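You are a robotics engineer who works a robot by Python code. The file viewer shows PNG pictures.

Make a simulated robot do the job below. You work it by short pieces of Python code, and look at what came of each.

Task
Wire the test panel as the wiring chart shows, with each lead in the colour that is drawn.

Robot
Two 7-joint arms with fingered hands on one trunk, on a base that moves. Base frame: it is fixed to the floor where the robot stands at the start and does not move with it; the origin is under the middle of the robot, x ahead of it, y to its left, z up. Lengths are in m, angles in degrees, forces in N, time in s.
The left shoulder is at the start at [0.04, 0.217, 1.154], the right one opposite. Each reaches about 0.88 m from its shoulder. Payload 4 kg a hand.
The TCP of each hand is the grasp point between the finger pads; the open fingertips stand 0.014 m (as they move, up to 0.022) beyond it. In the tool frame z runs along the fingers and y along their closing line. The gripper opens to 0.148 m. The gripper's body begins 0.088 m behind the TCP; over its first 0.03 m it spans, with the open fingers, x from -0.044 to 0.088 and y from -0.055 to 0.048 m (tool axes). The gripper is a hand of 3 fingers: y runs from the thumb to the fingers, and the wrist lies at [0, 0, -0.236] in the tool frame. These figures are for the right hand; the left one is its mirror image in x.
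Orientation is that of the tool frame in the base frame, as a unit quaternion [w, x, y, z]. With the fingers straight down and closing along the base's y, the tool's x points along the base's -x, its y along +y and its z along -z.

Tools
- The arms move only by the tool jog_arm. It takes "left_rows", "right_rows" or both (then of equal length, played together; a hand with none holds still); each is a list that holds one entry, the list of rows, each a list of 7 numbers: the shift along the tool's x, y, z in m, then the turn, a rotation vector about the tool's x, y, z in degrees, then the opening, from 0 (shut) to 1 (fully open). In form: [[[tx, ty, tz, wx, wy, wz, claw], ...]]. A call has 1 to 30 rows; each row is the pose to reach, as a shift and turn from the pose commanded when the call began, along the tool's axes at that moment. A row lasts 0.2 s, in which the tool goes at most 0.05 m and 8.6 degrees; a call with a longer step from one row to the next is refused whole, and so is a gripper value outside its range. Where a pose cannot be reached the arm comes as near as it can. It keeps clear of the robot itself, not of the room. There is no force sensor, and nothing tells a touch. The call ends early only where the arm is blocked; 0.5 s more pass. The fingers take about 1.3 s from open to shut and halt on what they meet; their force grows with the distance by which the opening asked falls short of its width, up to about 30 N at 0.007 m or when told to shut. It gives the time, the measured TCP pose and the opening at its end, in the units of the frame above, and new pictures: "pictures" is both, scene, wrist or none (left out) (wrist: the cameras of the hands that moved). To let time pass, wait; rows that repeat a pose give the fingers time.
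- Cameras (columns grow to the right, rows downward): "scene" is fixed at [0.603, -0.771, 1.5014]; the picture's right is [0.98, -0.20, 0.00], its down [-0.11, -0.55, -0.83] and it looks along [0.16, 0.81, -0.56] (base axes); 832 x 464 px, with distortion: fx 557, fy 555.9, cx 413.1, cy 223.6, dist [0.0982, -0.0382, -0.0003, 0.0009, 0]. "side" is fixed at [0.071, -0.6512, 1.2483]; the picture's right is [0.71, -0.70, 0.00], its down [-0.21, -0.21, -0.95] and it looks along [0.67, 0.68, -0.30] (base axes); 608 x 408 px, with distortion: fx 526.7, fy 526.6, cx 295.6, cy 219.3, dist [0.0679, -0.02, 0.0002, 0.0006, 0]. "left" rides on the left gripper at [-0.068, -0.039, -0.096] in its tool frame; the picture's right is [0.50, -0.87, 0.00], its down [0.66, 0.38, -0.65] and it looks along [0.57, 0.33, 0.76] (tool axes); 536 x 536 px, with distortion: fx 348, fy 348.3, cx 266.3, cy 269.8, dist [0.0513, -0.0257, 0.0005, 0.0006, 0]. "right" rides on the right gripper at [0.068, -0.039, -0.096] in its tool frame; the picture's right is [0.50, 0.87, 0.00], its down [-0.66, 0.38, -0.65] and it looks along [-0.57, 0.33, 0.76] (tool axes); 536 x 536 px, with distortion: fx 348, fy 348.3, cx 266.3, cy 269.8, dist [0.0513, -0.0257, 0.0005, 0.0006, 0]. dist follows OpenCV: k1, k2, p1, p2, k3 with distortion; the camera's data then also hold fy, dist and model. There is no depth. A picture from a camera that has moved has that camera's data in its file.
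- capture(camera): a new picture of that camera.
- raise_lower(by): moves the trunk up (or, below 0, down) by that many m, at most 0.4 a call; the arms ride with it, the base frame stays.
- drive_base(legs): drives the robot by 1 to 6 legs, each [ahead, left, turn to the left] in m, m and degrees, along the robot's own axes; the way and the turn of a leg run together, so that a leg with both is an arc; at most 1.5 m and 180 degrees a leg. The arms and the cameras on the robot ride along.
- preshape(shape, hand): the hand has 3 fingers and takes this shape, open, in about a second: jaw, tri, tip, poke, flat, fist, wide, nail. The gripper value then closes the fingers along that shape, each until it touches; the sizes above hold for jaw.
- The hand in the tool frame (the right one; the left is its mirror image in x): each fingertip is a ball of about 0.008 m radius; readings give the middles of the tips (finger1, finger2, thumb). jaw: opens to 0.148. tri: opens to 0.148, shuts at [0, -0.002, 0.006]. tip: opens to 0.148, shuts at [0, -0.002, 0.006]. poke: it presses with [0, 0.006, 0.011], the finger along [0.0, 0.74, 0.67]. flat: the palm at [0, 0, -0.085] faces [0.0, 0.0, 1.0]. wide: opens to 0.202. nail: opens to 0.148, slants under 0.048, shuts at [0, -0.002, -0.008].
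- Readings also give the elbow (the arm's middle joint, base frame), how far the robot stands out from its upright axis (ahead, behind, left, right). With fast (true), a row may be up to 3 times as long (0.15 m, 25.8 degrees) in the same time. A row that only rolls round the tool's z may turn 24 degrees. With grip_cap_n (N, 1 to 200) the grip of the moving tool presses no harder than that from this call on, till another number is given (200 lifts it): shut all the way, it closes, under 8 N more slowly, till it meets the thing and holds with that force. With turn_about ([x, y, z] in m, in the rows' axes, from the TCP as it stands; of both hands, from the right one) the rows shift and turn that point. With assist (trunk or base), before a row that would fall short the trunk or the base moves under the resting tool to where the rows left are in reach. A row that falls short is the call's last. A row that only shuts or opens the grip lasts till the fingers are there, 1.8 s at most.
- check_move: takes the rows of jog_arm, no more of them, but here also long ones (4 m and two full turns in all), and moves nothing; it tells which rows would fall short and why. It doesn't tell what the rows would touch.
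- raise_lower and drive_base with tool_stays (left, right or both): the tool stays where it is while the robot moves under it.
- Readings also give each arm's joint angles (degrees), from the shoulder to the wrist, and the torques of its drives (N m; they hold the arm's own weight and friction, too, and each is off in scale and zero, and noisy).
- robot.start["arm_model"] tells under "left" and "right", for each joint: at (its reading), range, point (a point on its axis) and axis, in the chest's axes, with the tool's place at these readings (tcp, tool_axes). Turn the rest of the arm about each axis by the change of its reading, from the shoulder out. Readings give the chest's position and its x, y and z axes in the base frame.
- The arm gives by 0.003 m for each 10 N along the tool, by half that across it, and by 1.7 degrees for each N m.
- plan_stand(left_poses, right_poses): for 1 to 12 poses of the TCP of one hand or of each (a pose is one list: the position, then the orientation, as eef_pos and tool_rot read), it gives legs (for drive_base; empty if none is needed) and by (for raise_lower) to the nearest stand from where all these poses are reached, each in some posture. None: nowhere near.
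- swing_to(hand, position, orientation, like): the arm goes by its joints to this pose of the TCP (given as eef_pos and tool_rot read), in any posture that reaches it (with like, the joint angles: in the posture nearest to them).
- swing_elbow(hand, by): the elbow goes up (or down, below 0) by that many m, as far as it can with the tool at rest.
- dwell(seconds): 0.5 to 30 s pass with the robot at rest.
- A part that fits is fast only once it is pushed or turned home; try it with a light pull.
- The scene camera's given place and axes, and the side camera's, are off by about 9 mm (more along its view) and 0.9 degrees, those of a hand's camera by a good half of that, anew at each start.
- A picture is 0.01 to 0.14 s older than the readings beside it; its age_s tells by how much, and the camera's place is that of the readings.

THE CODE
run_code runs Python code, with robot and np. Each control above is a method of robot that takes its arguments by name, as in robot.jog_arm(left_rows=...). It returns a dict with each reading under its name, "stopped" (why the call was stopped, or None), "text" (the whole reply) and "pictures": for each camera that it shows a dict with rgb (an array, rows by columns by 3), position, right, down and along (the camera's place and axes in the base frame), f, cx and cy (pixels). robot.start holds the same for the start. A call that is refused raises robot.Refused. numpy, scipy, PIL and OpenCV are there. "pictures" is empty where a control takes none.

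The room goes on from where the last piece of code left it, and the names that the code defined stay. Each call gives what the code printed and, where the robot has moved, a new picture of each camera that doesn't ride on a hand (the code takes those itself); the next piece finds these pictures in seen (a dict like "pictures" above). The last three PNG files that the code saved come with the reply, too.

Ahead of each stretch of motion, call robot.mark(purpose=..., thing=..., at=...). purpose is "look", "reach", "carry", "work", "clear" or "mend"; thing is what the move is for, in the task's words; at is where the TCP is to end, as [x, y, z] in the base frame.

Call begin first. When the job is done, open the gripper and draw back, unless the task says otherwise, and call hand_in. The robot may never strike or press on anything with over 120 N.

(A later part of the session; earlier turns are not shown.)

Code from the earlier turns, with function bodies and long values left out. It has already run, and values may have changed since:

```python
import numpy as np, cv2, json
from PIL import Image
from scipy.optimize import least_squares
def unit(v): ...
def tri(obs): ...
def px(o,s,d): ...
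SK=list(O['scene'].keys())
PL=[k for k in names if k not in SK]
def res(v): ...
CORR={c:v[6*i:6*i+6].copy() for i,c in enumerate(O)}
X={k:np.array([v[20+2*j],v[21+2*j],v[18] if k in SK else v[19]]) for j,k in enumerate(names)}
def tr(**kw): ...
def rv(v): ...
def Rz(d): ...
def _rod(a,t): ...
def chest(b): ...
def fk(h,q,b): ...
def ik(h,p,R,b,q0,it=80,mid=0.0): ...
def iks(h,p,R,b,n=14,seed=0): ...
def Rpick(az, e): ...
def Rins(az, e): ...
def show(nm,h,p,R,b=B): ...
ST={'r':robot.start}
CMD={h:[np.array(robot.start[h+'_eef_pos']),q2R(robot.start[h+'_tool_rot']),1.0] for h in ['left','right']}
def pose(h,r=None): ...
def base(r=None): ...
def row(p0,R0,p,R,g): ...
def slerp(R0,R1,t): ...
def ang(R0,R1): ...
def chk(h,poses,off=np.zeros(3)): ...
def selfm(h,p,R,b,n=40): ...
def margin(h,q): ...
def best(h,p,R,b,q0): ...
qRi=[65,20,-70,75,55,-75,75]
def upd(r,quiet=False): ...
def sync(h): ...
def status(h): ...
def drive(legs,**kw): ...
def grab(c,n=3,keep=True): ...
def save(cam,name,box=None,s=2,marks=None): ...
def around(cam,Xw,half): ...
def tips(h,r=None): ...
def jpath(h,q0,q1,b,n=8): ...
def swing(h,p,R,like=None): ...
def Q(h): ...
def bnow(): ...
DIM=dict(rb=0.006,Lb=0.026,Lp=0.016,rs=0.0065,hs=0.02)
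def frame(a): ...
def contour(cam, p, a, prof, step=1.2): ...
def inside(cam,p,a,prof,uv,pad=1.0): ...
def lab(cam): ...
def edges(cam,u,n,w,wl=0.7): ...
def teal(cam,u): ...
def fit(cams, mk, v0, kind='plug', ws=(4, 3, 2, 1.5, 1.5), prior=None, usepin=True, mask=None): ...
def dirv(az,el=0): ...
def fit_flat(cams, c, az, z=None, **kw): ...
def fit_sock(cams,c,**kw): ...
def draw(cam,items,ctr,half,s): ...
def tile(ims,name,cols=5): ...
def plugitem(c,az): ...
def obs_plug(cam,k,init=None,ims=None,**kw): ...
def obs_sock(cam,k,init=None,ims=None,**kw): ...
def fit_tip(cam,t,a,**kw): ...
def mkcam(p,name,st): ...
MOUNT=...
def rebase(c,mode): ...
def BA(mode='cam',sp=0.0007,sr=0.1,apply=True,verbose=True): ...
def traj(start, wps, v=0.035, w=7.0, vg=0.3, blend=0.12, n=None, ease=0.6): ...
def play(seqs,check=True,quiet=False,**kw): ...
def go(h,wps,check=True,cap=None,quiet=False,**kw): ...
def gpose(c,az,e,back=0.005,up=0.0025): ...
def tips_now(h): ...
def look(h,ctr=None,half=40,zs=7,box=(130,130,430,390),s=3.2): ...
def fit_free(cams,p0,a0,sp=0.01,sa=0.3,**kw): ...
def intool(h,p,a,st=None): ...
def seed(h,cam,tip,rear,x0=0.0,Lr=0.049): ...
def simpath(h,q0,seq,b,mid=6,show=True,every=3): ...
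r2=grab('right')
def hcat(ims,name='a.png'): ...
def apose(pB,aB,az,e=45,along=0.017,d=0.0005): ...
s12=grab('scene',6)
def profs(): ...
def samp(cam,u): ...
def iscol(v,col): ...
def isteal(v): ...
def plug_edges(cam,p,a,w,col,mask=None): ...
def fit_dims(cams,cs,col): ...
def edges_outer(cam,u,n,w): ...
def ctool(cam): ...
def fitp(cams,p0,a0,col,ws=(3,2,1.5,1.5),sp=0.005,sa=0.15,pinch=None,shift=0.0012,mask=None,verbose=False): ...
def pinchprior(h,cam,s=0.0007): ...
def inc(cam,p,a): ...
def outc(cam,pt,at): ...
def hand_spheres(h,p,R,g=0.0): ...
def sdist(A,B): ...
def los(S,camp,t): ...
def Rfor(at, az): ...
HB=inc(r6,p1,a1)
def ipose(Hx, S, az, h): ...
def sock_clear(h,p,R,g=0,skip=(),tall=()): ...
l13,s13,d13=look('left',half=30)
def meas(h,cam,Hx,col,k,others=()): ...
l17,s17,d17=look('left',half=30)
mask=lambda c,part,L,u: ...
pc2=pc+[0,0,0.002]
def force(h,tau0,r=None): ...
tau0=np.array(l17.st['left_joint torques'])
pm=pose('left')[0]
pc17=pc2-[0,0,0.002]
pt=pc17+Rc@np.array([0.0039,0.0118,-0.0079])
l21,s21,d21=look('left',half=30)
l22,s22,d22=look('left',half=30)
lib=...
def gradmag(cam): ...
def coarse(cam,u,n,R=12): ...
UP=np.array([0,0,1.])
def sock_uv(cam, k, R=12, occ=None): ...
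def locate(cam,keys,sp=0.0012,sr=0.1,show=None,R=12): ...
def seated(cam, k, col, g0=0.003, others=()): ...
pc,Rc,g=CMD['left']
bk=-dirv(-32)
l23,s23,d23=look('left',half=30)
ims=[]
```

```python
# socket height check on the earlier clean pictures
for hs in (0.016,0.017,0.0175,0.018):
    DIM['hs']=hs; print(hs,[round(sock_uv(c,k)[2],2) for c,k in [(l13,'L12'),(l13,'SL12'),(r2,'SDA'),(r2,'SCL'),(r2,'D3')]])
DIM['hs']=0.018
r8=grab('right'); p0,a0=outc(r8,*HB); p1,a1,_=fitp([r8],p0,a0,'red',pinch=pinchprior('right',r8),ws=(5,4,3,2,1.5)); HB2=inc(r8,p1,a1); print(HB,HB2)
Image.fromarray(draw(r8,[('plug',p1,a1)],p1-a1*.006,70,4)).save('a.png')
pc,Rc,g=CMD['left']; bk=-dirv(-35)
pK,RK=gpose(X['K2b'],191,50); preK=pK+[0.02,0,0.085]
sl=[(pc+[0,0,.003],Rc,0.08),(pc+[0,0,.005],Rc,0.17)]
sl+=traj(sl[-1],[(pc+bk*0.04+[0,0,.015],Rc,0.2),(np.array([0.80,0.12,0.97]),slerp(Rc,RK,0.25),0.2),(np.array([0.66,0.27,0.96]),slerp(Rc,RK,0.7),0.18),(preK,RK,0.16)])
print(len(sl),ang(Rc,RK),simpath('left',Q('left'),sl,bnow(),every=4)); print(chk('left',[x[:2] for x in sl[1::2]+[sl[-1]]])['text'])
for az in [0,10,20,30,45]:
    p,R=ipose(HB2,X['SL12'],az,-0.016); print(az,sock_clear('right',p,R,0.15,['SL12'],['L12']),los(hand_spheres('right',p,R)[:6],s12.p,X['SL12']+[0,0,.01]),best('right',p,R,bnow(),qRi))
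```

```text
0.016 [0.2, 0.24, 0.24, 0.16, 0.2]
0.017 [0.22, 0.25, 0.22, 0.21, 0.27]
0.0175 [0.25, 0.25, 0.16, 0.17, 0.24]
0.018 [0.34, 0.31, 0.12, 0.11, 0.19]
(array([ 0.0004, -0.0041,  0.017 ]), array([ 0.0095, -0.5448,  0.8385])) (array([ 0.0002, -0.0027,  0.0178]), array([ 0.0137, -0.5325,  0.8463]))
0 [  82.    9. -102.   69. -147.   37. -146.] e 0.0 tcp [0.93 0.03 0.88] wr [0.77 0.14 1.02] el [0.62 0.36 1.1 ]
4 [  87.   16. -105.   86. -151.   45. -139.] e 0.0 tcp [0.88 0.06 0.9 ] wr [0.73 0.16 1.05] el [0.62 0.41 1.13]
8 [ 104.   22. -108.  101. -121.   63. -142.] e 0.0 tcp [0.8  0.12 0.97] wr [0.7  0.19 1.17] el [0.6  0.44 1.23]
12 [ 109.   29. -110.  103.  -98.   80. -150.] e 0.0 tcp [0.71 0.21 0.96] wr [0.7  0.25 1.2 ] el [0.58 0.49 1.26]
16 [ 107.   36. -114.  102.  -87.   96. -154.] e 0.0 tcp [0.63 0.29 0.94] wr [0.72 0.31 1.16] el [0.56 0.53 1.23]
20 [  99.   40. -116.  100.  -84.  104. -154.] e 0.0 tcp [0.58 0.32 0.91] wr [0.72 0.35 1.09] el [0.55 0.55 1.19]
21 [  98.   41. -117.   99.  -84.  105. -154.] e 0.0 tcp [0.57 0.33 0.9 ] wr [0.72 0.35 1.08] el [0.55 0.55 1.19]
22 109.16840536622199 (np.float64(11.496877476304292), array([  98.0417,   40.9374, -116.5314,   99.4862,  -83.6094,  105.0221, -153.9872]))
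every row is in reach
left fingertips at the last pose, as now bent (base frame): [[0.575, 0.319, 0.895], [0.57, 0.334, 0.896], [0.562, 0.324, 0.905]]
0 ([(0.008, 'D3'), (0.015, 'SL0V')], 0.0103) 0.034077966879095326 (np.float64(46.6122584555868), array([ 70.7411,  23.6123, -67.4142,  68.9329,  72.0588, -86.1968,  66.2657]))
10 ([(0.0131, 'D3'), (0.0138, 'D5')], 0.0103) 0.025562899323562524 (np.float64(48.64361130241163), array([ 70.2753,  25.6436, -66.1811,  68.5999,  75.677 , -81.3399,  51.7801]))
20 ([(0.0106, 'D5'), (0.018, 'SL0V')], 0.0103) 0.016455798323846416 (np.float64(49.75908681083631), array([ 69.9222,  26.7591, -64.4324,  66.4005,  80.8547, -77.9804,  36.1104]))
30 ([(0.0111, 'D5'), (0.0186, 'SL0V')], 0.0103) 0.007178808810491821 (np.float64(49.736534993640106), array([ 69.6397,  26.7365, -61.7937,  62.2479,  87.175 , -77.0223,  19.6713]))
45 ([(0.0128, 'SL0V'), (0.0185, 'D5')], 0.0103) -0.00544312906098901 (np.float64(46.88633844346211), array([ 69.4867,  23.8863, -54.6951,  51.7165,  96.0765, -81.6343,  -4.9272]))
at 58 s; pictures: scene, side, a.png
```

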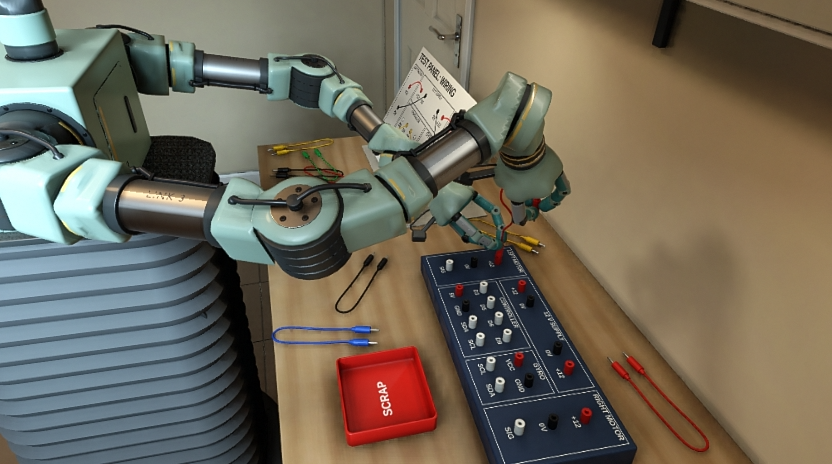

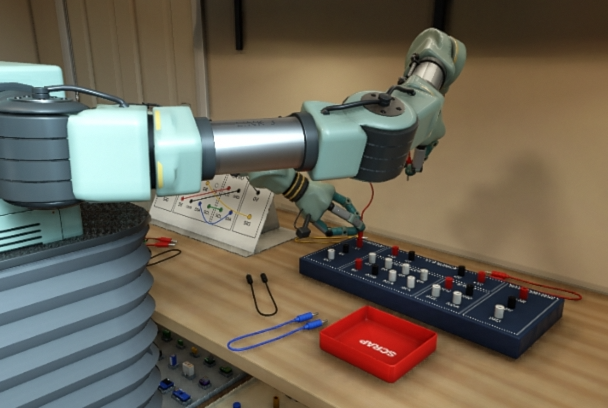

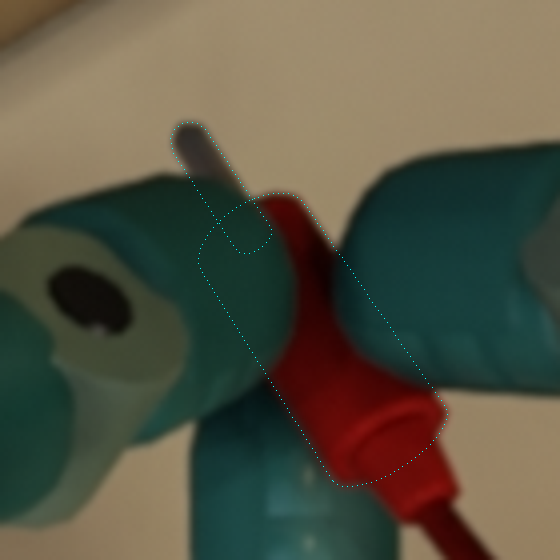

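```python
pR,RR=ipose(HB2,X['SL12'],12,0.014)
sr=[tuple(CMD['right'])]*7+traj(tuple(CMD['right']),[(pR+[0,0,.05],RR,0.02),(pR,RR,0.02)],n=14,ease=0.9)
print(min(sdist(hand_spheres('left',*a),hand_spheres('right',*b)) for a,b in zip(sl,sr)))
robot.mark(purpose='carry',thing='red lead to supply +12; left hand lets go and goes to the black lead',at=[float(v) for v in pR])
play({'left':sl,'right':sr})
r9,s24,d24=look('right',half=40); l24=grab('left'); save(l24,'b.png',s=1.6,marks=[X[k] for k in PL])
```

```text
0.13402350647635525
left joints allow a turn about the tool's z of : [10.0, -330.0]
right joints allow a turn about the tool's z of : [120.0, -220.0]
left t 64.1 p [0.5693 0.3268 0.9041] err mm [-0.8  1.7  0.7] deg 0.09 gap 0.0236 q [  97.   42. -112.  101.  -86.  108. -152.] elb [0.5473, 0.5603, 1.1727]
   tips [[-0.0167, 0.0093, 0.0059], [0.017, 0.0099, 0.0064], [0.0003, -0.0199, 0.006]] tau [10.64, -1.25, 7.92, 0.0, 0.85, 0.17, 0.13]
right t 64.1 p [ 0.9432 -0.0625  0.9071] err mm [-1.4 -0.3  0.8] deg 0.34 gap 0.014 q [ 78.  29. -74.  72.  84. -80.  52.] elb [0.5882, -0.2474, 1.0896]
   tips [[0.0111, 0.004, 0.0039], [-0.0114, 0.0051, 0.005], [-0.0005, -0.0077, 0.0034]] tau [21.94, 0.46, 8.19, -0.13, -0.01, 0.18, 0.0]
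at 64 s; pictures: scene, side, a.png, b.png
```

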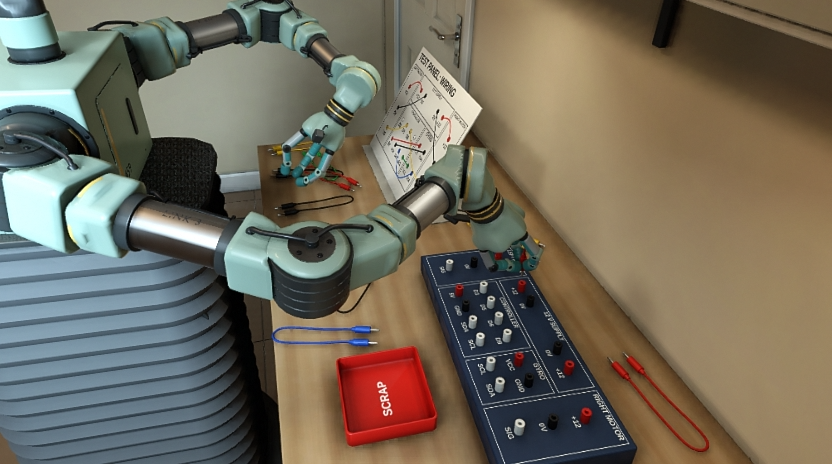

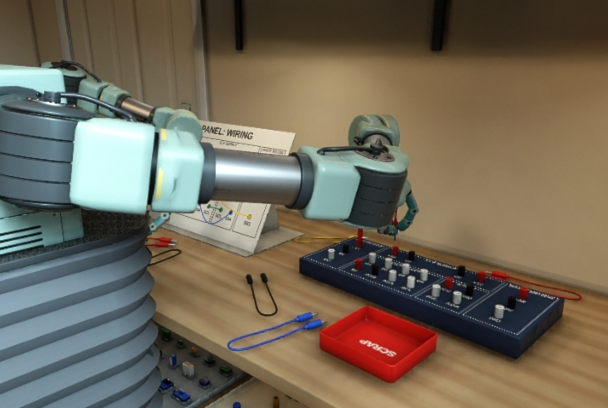

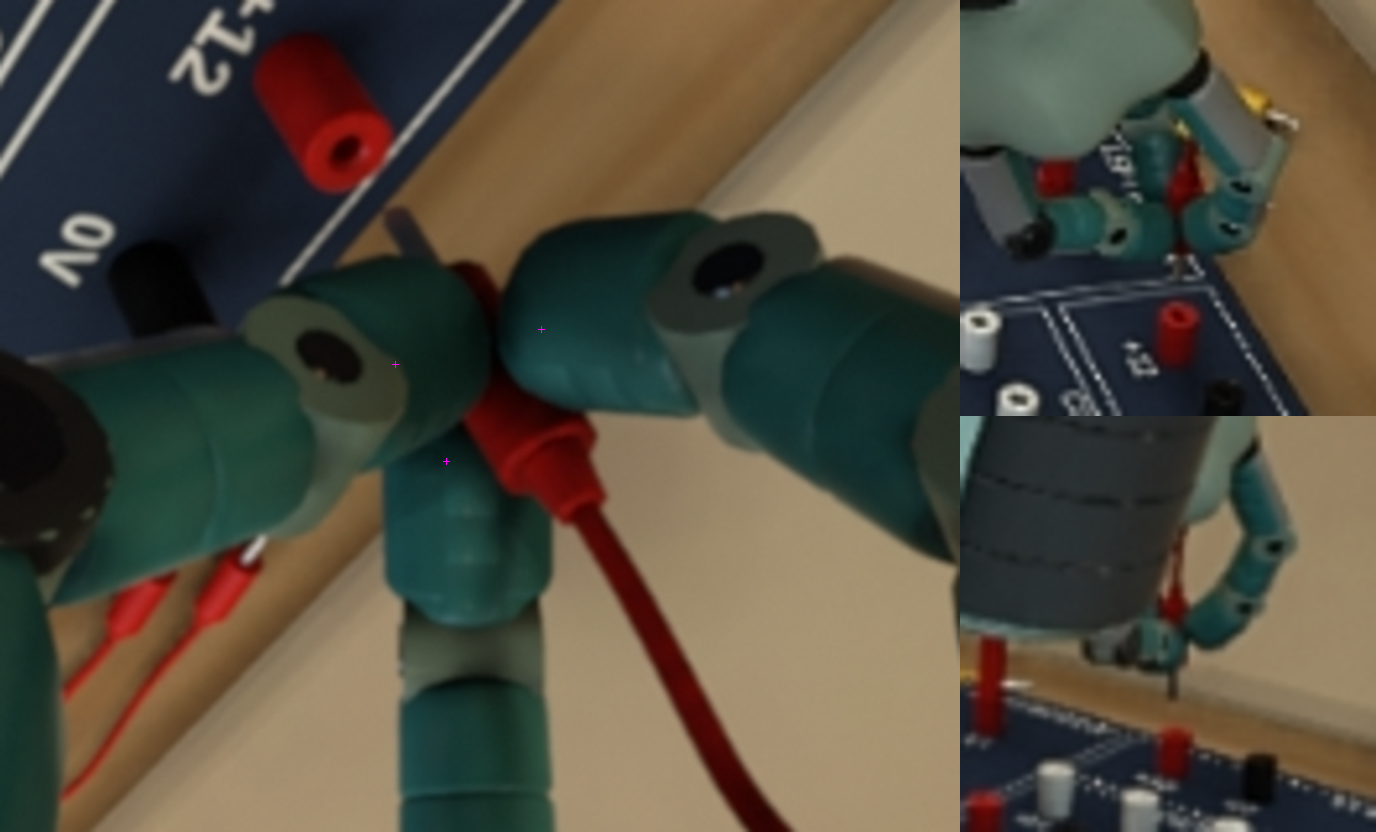

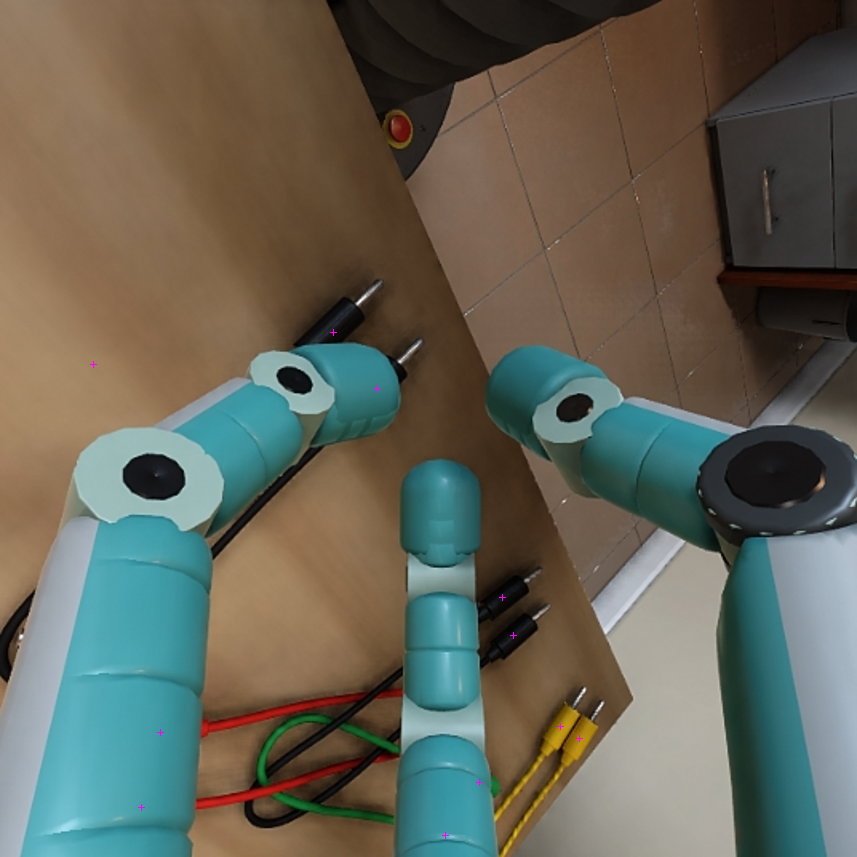

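```python
lib=r'''
def align(h,cam,Hx,col,k,others=(),keys=(),name='a.png'):
    ims=[]; locate(cam,[k]+list(keys)); S=X[k]
    mask=lambda c,part,L,u:((~inside(c,S,UP,profs()['sock'],u,0.5)) if part=='pin' else np.ones(len(u),bool))
    p0,a0=outc(cam,*Hx)
    p,a,of=fitp([cam],p0,a0,col,pinch=pinchprior(h,cam),mask=mask,ws=(6,4,3,2,1.5,1.5)); print('own  tip',((p+.016*a-S)*1e3).round(1),'axis',a.round(3))
    if others:
        p,a,of=fitp([cam]+list(others),p,a,col,pinch=pinchprior(h,cam),shift=0.0004,mask=mask,ws=(2,1.5,1.5),verbose=True); print('all  tip',((p+.016*a-S)*1e3).round(1),'axis',a.round(3))
    Hn=inc(cam,p,a); print('in hand',(Hn[0]*1e3).round(1),Hn[1].round(3),'theta',round(np.degrees(np.arccos(Hn[1][2]))),'moved',((Hn[0]-Hx[0])*1e3).round(1),'turned',round(np.degrees(np.arccos(min(1,Hn[1]@Hx[1]))),1))
    it=[('plug',p,a),('sock',S,UP)]; ims=[draw(cam,it,0.5*(p+S)+[0,0,.004],100,2.8)]+[draw(c,it,0.5*(p+S)+[0,0,.003],23,12) for c in others]
    hcat(ims,name); return p,a,Hn
'''
exec(lib); open('lib18.py','w').write(lib)
p,a,HB3=align('right',r9,HB2,'red','SL12',(s24,d24),keys=['D3','D5'] if False else [])
save(r9,'b.png',s=1.5,marks=[X[k] for k in SK])
```

```text
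locate [-1.3 -0.9 -0.3] [ 0.01 -0.02 -0.  ] res [-0.1 -0.1]
own  tip [-2.2  1.2 12.8] axis [ 0.002  0.013 -1.   ]
  n [81, 24, 24] sd mm [0.31 0.14 0.19] deg [0.5 0.2] nuis [ 0.   -0.   -0.39 -0.08 -0.01 -0.1  -0.14  0.04 -0.16]
all  tip [-3.1  1.6 13.6] axis [ 0.025  0.006 -1.   ]
in hand [ 1.6 -3.9 16.4] [ 0.01  -0.509  0.861] theta 31 moved [ 1.4 -1.2 -1.4] turned 1.6
at 64 s; pictures: a.png, b.png
```

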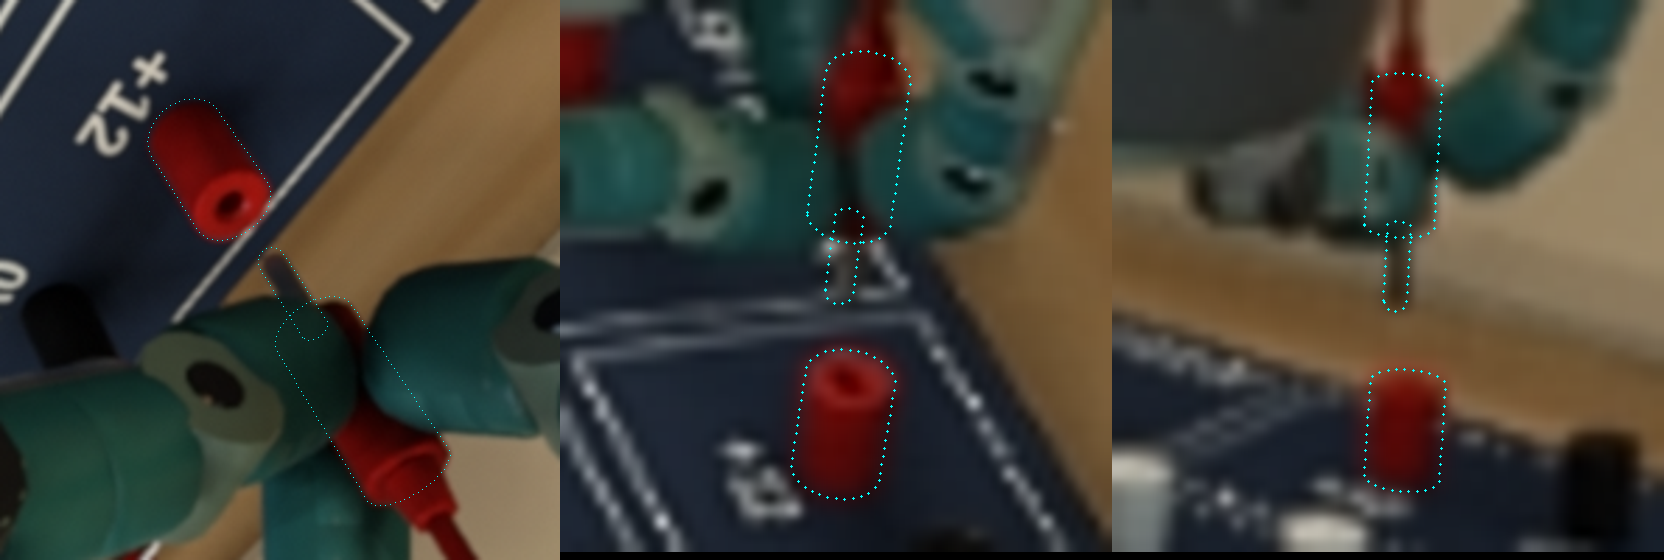

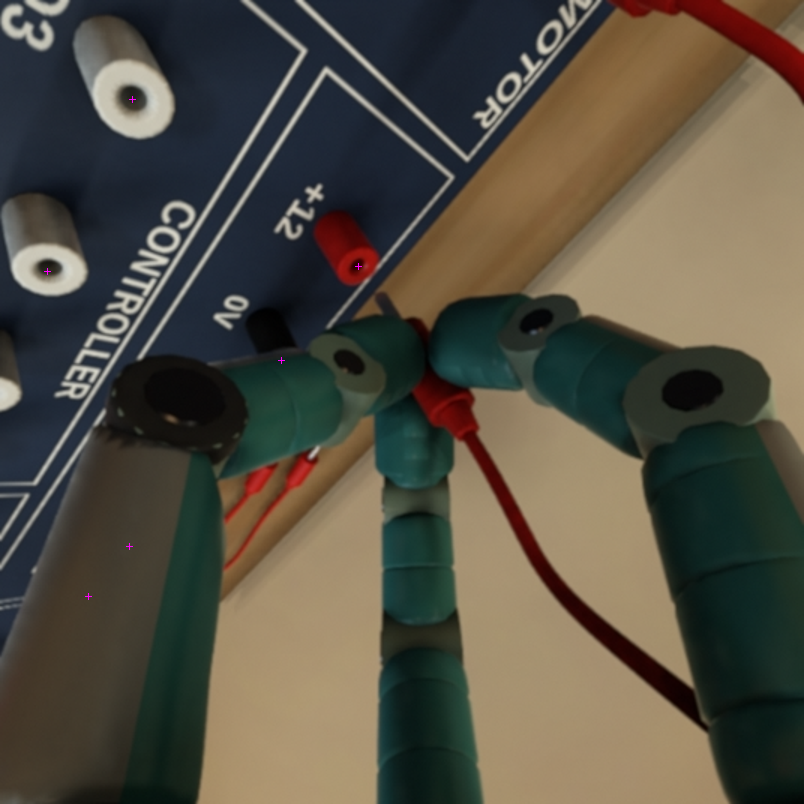

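```python
tau0R=np.array(ST['r']['right_joint torques'])
pc,Rc,g=CMD['right']; pTop=pc+np.array([2.7,-1.4,-13.3])*1e-3; bk=-dirv(12)
robot.mark(purpose='work',thing='plug the red lead into supply +12',at=[float(v) for v in pTop-[0,0,.016]])
play({'right':[(pTop+[0,0,z],Rc,g) for z in (0.009,0.005,0.002,-0.001,-0.004,-0.007)]},check=False)
r10,s25,d25=look('right',half=30); print(force('right',tau0R))
```

```text
right joints allow a turn about the tool's z of : [120.0, -220.0]
right t 65.8 p [ 0.9475 -0.0633  0.8881] err mm [0.2 0.3 2.1] deg 0.3 gap 0.0145 q [ 76.  28. -75.  70.  81. -76.  50.] elb [0.5878, -0.2466, 1.0832]
   tips [[0.0107, 0.0052, 0.0038], [-0.0107, 0.0043, 0.0045], [-0.0005, -0.0077, 0.0034]] tau [19.62, 0.31, 6.9, -1.27, -0.26, 0.01, 0.03]
[-3.7407  0.2433  4.9378]
at 66 s; pictures: scene, side, a.png
```

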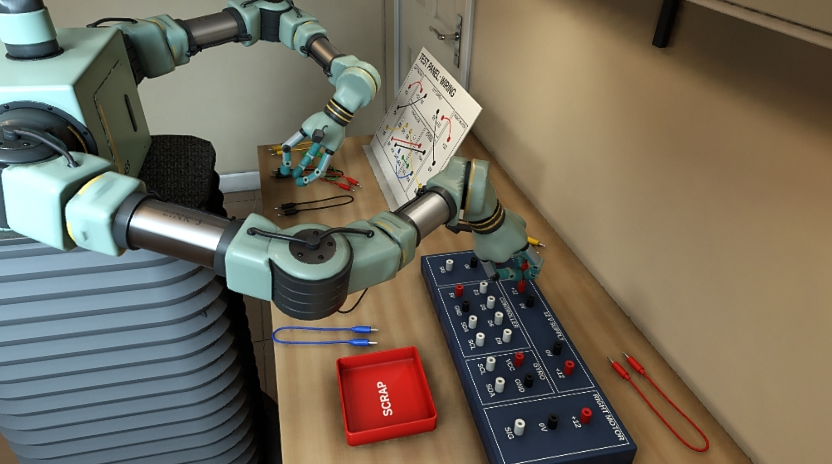

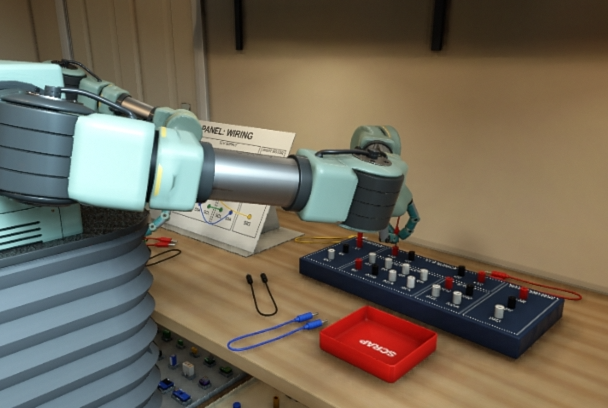

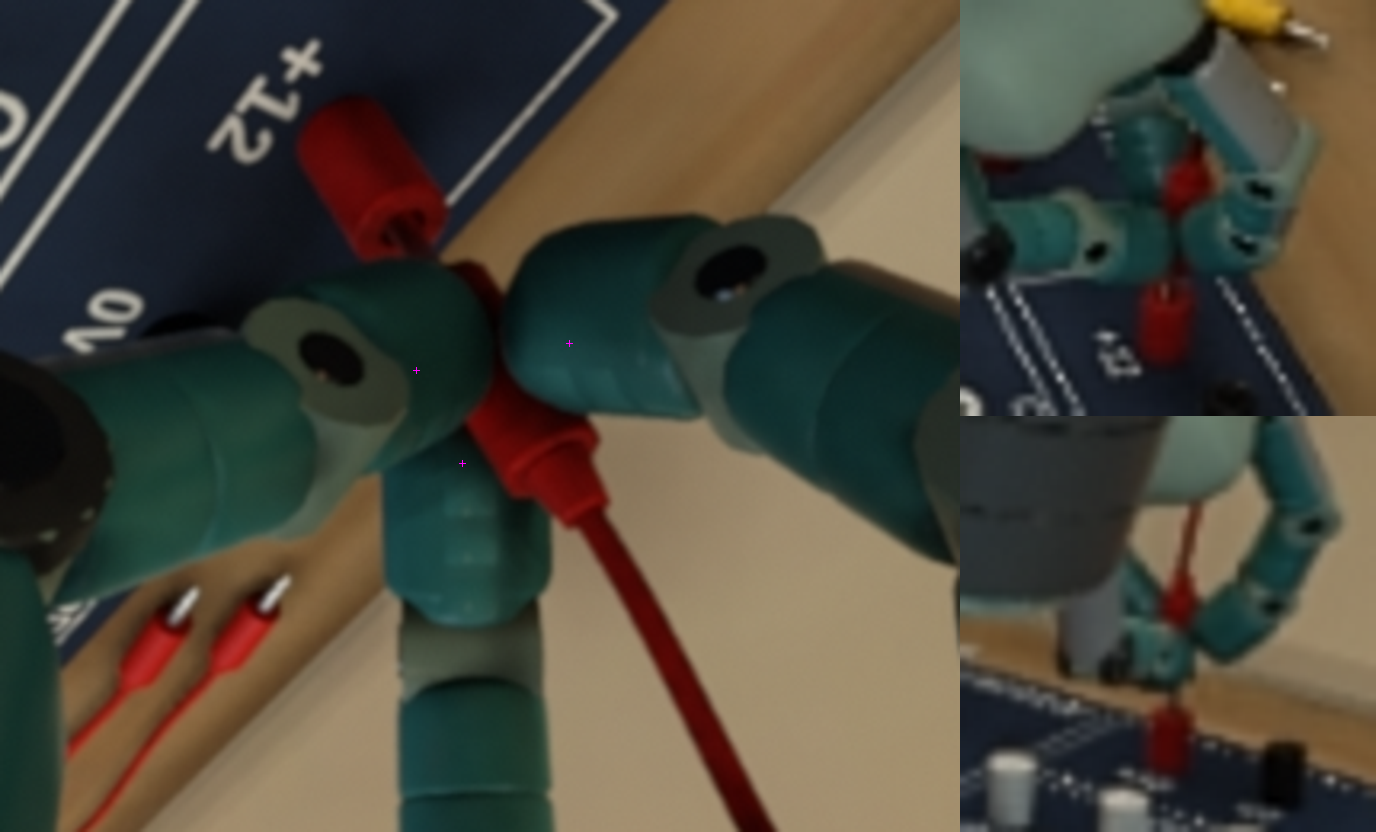

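```python
pc,Rc,g=CMD['right']
play({'right':[(pc+bk*b_+[0,0,-z],Rc,0.01) for z,b_ in ((0.001,.001),(0.004,.0014),(0.007,.0018),(0.010,.0022),(0.013,.0026),(0.016,.003),(0.018,.0033))]},check=False,grip_cap_n=200)
r11,s26,d26=look('right',half=30); print(force('right',tau0R))
```

```text
right joints allow a turn about the tool's z of : [120.0, -220.0]
right t 67.7 p [ 0.9458 -0.0644  0.8763] err mm [ 1.7 -0.1  8.3] deg 0.76 gap 0.0127 q [ 74.  29. -75.  71.  79. -74.  51.] elb [0.5812, -0.2471, 1.076]
   tips [[0.0108, 0.0021, 0.0036], [-0.0087, 0.004, 0.003], [-0.0002, -0.0011, -0.0011]] tau [11.85, 1.33, 2.92, -0.95, 0.56, -0.95, 0.12]
[-0.1583  0.7352 14.3294]
at 68 s; pictures: scene, side, a.png
```

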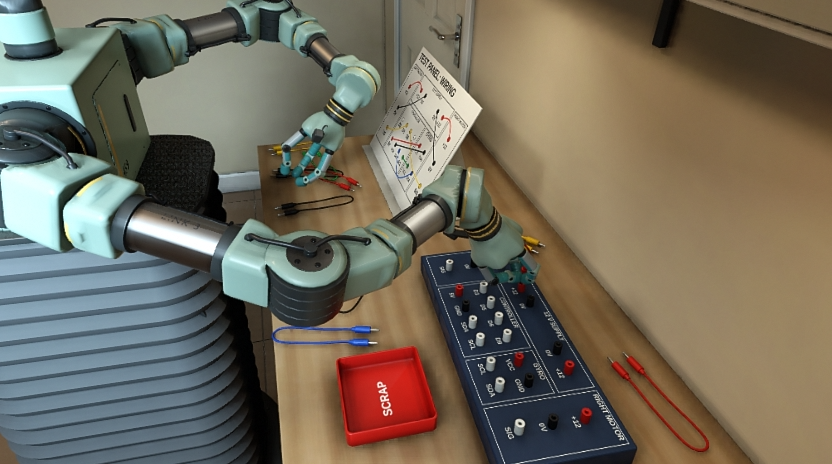

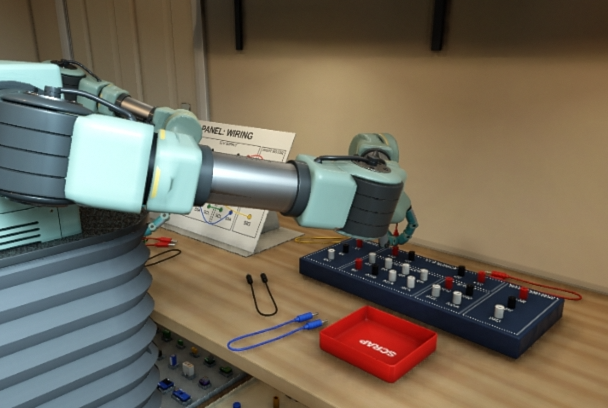

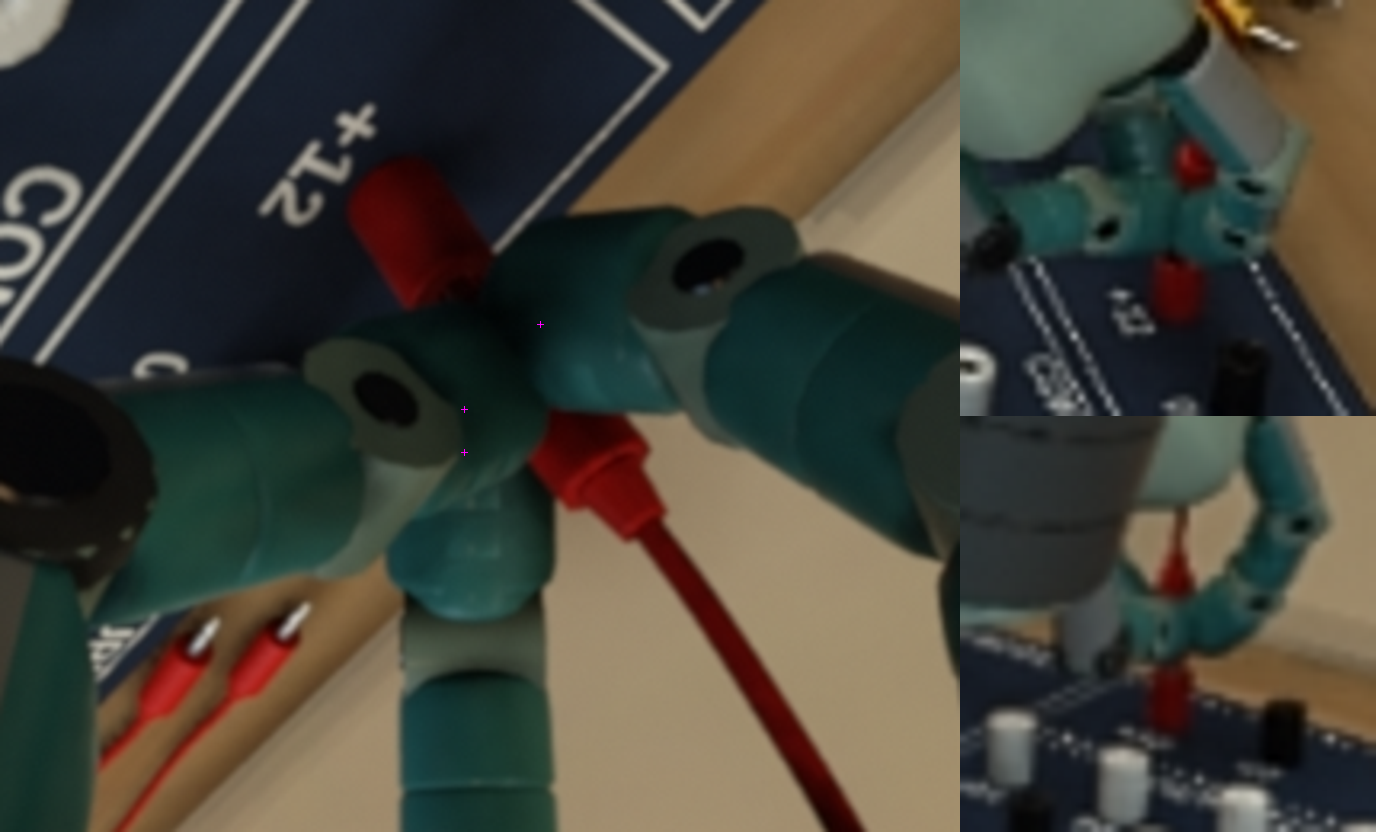

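```python
ims=[]
for c,s,d,g0 in [(r10,s25,d25,.011),(r11,s26,d26,.005)]:
    locate(c,['SL12']); p,a=seated(c,'SL12','red',g0,others=(d,)); it=[('plug',p,a),('sock',X['SL12'],UP)]
    ims+=[draw(c,it,p,80,3),draw(d,it,p,20,12)]
tile(ims,'a.png',4)
```

```text
locate [-0.1  0.2  0. ] [-0. -0. -0.] res [-0.  0.]
SL12 gap mm 11.0 lean deg x,y [ 0.  -0.6]
locate [-0.7 -0.8 -0.1] [ 0.01 -0.01 -0.  ] res [-0.1 -0.1]
SL12 gap mm 3.0 lean deg x,y [2.5 2.4]
at 68 s; pictures: a.png
```

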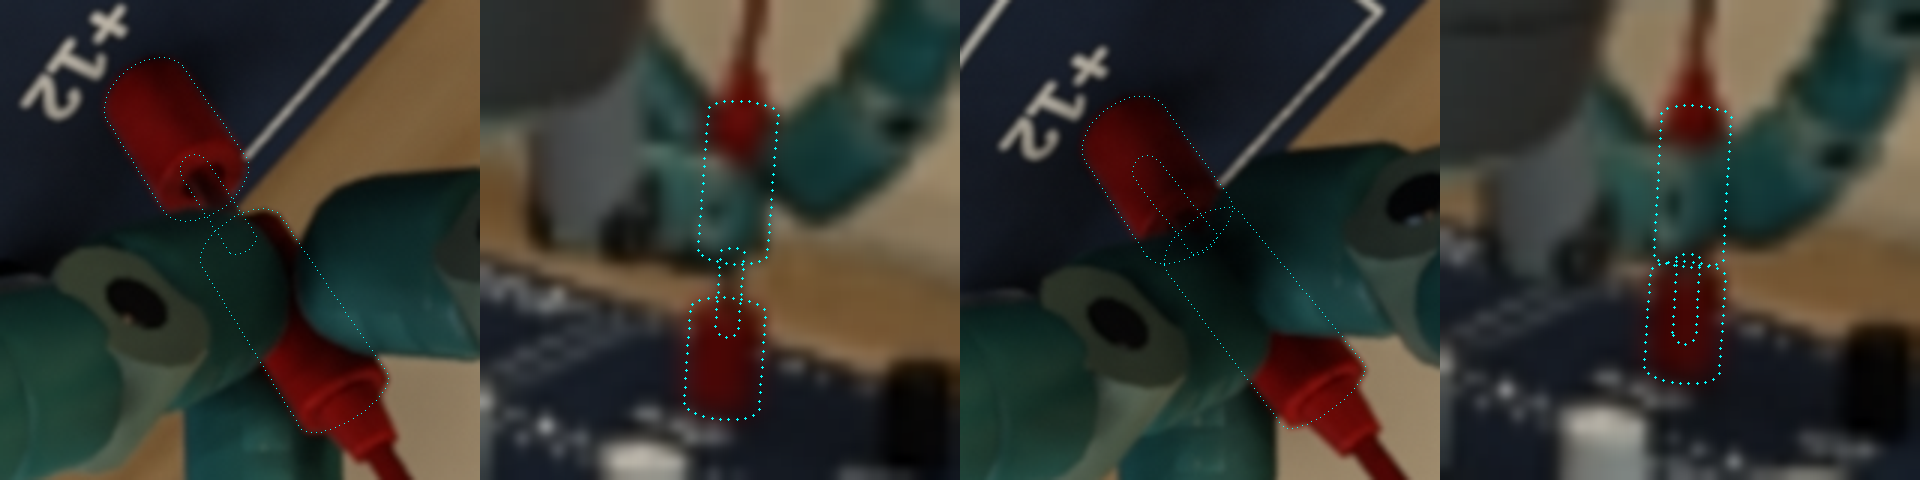

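```python
pc,Rc,g=CMD['right']; c=np.array([-0.0018,-0.0018,-0.001])
play({'right':[(pc+c*f,Rc,g) for f in (0.5,1,1)]},check=False)
r12,s27,d27=look('right',half=30); print(force('right',tau0R))
locate(r12,['SL12']); p,a=seated(r12,'SL12','red',.002,others=(d27,))
```

```text
right joints allow a turn about the tool's z of : [120.0, -220.0]
right t 68.4 p [ 0.9453 -0.0646  0.8758] err mm [3.  1.5 8.8] deg 0.99 gap 0.0128 q [ 74.  29. -75.  71.  79. -74.  51.] elb [0.5848, -0.2504, 1.0761]
   tips [[0.011, 0.0021, 0.004], [-0.0087, 0.004, 0.003], [-0.0002, -0.0011, -0.0011]] tau [10.8, 2.18, 3.58, -1.68, 0.72, -1.34, -0.02]
[ 2.1171  2.08   14.1247]
locate [1.3 2.1 0.2] [-0.02  0.01  0.  ] res [0.1 0.1]
SL12 gap mm -0.3 lean deg x,y [-2.9 -0.9]
at 68 s; pictures: scene, side, a.png
```

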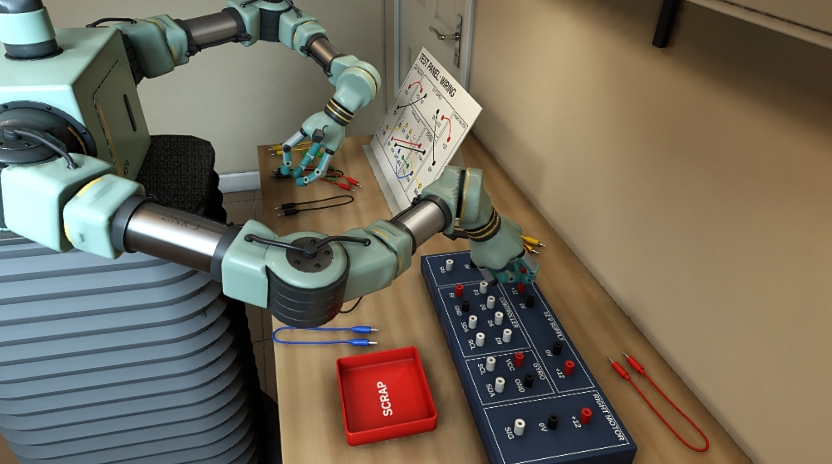

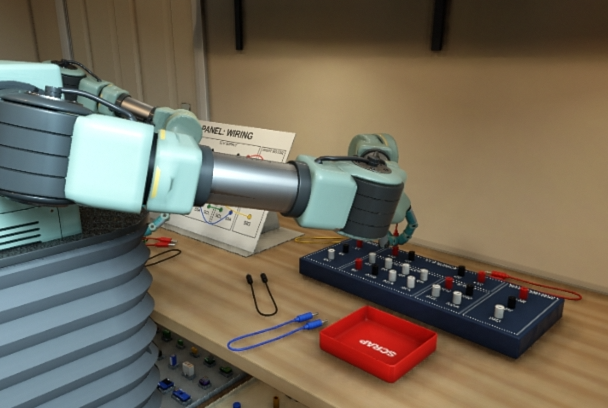

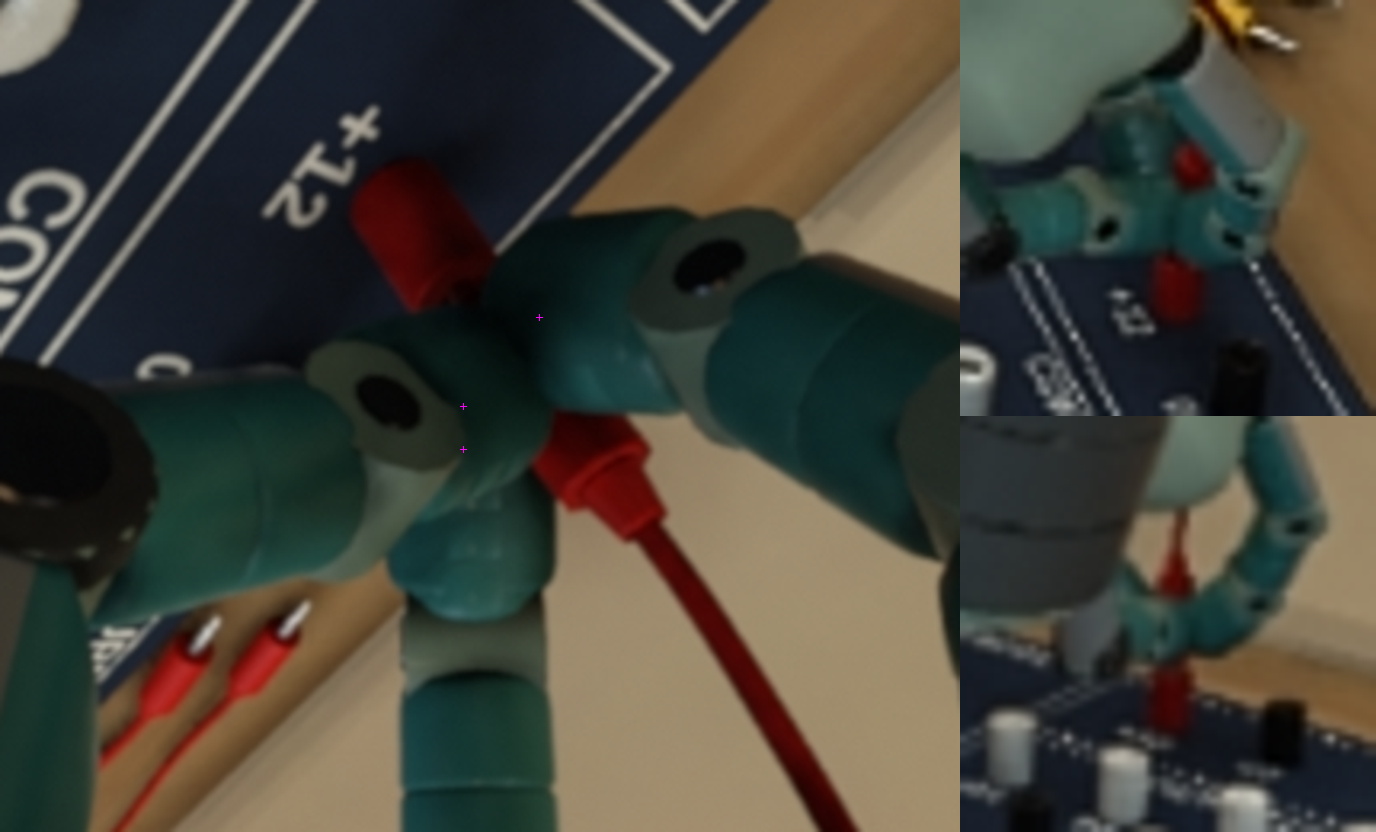

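```python
pc,Rc,g=CMD['right']; c=np.array([0.0,0.0007,-0.005])
play({'right':[(pc+c*f,Rc,g) for f in (0.35,0.7,1)]},check=False)
r13,s28,d28=look('right',half=30); print(force('right',tau0R))
```

```text
right joints allow a turn about the tool's z of : [120.0, -220.0]
right t 69.3 p [ 0.9437 -0.0644  0.8722] err mm [ 1.4  1.  10.2] deg 1.2 gap 0.0126 q [ 74.  29. -75.  71.  78. -73.  51.] elb [0.5829, -0.249, 1.0716]
   tips [[0.011, 0.0021, 0.004], [-0.0087, 0.004, 0.003], [-0.0002, -0.0011, -0.0011]] tau [9.29, 1.1, 2.45, -1.17, 0.91, -1.35, 0.05]
[ 1.8089  0.9845 16.6293]
at 69 s; pictures: scene, side, a.png
```

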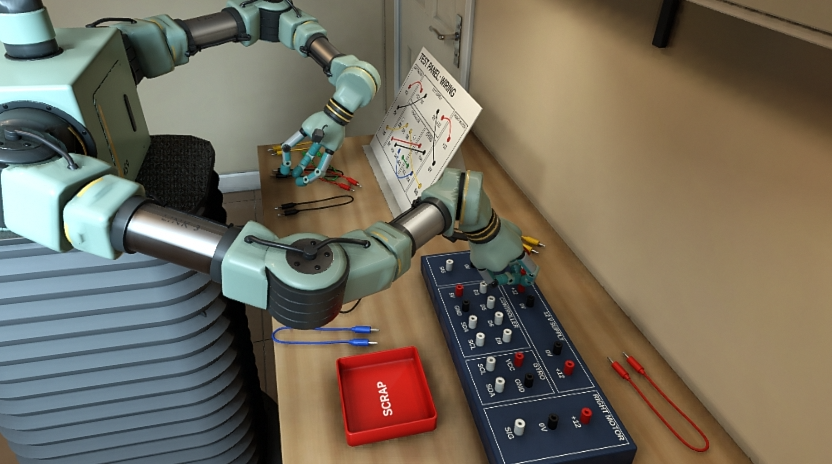

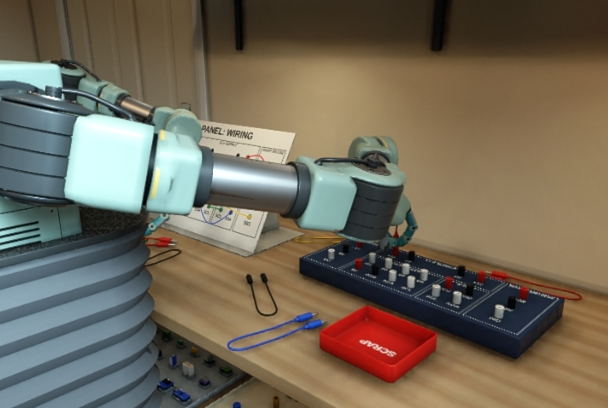

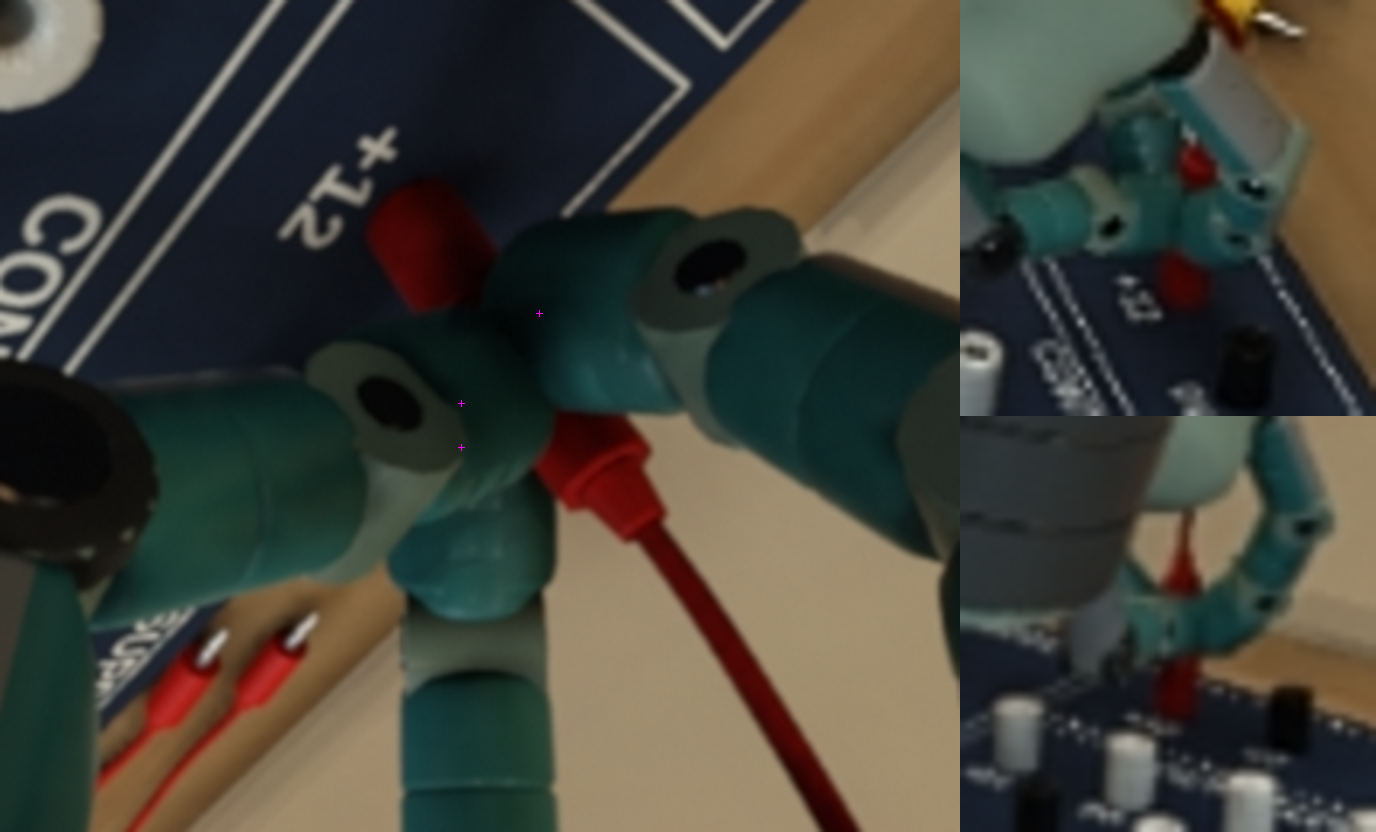

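```python
pc,Rc,g=CMD['right']; pm=pose('right')[0]
robot.mark(purpose='clear',thing='red lead in supply +12',at=[0.86,-0.08,0.97])
play({'right':[(0.5*(pc+pm),Rc,0.04),(pm+[0,0,.002],Rc,0.12),(pm+[0,0,.006]+bk*.002,Rc,0.22),(pm+[0,0,.01]+bk*.006,Rc,0.26)]},check=False)
r14,s29,d29=look('right',half=40)
locate(r14,['SL12']); p,a=seated(r14,'SL12','red',.001)
```

```text
right joints allow a turn about the tool's z of : [120.0, -220.0]
right t 70.6 p [ 0.9385 -0.0651  0.8816] err mm [ 0.7  0.5 -0.6] deg 0.15 gap 0.0384 q [ 75.  30. -75.  73.  80. -76.  53.] elb [0.5822, -0.2533, 1.0823]
   tips [[0.0235, 0.0155, 0.0059], [-0.0235, 0.0141, 0.0057], [0.0, -0.0272, 0.0059]] tau [21.16, 1.16, 8.21, -0.08, -0.14, 0.03, 0.08]
locate [-1.6 -1.1 -0.1] [ 0.01 -0.02 -0.  ] res [-0.1 -0.1]
SL12 gap mm -1.7 lean deg x,y [ 7.4 -1.4]
at 71 s; pictures: scene, side, a.png
```

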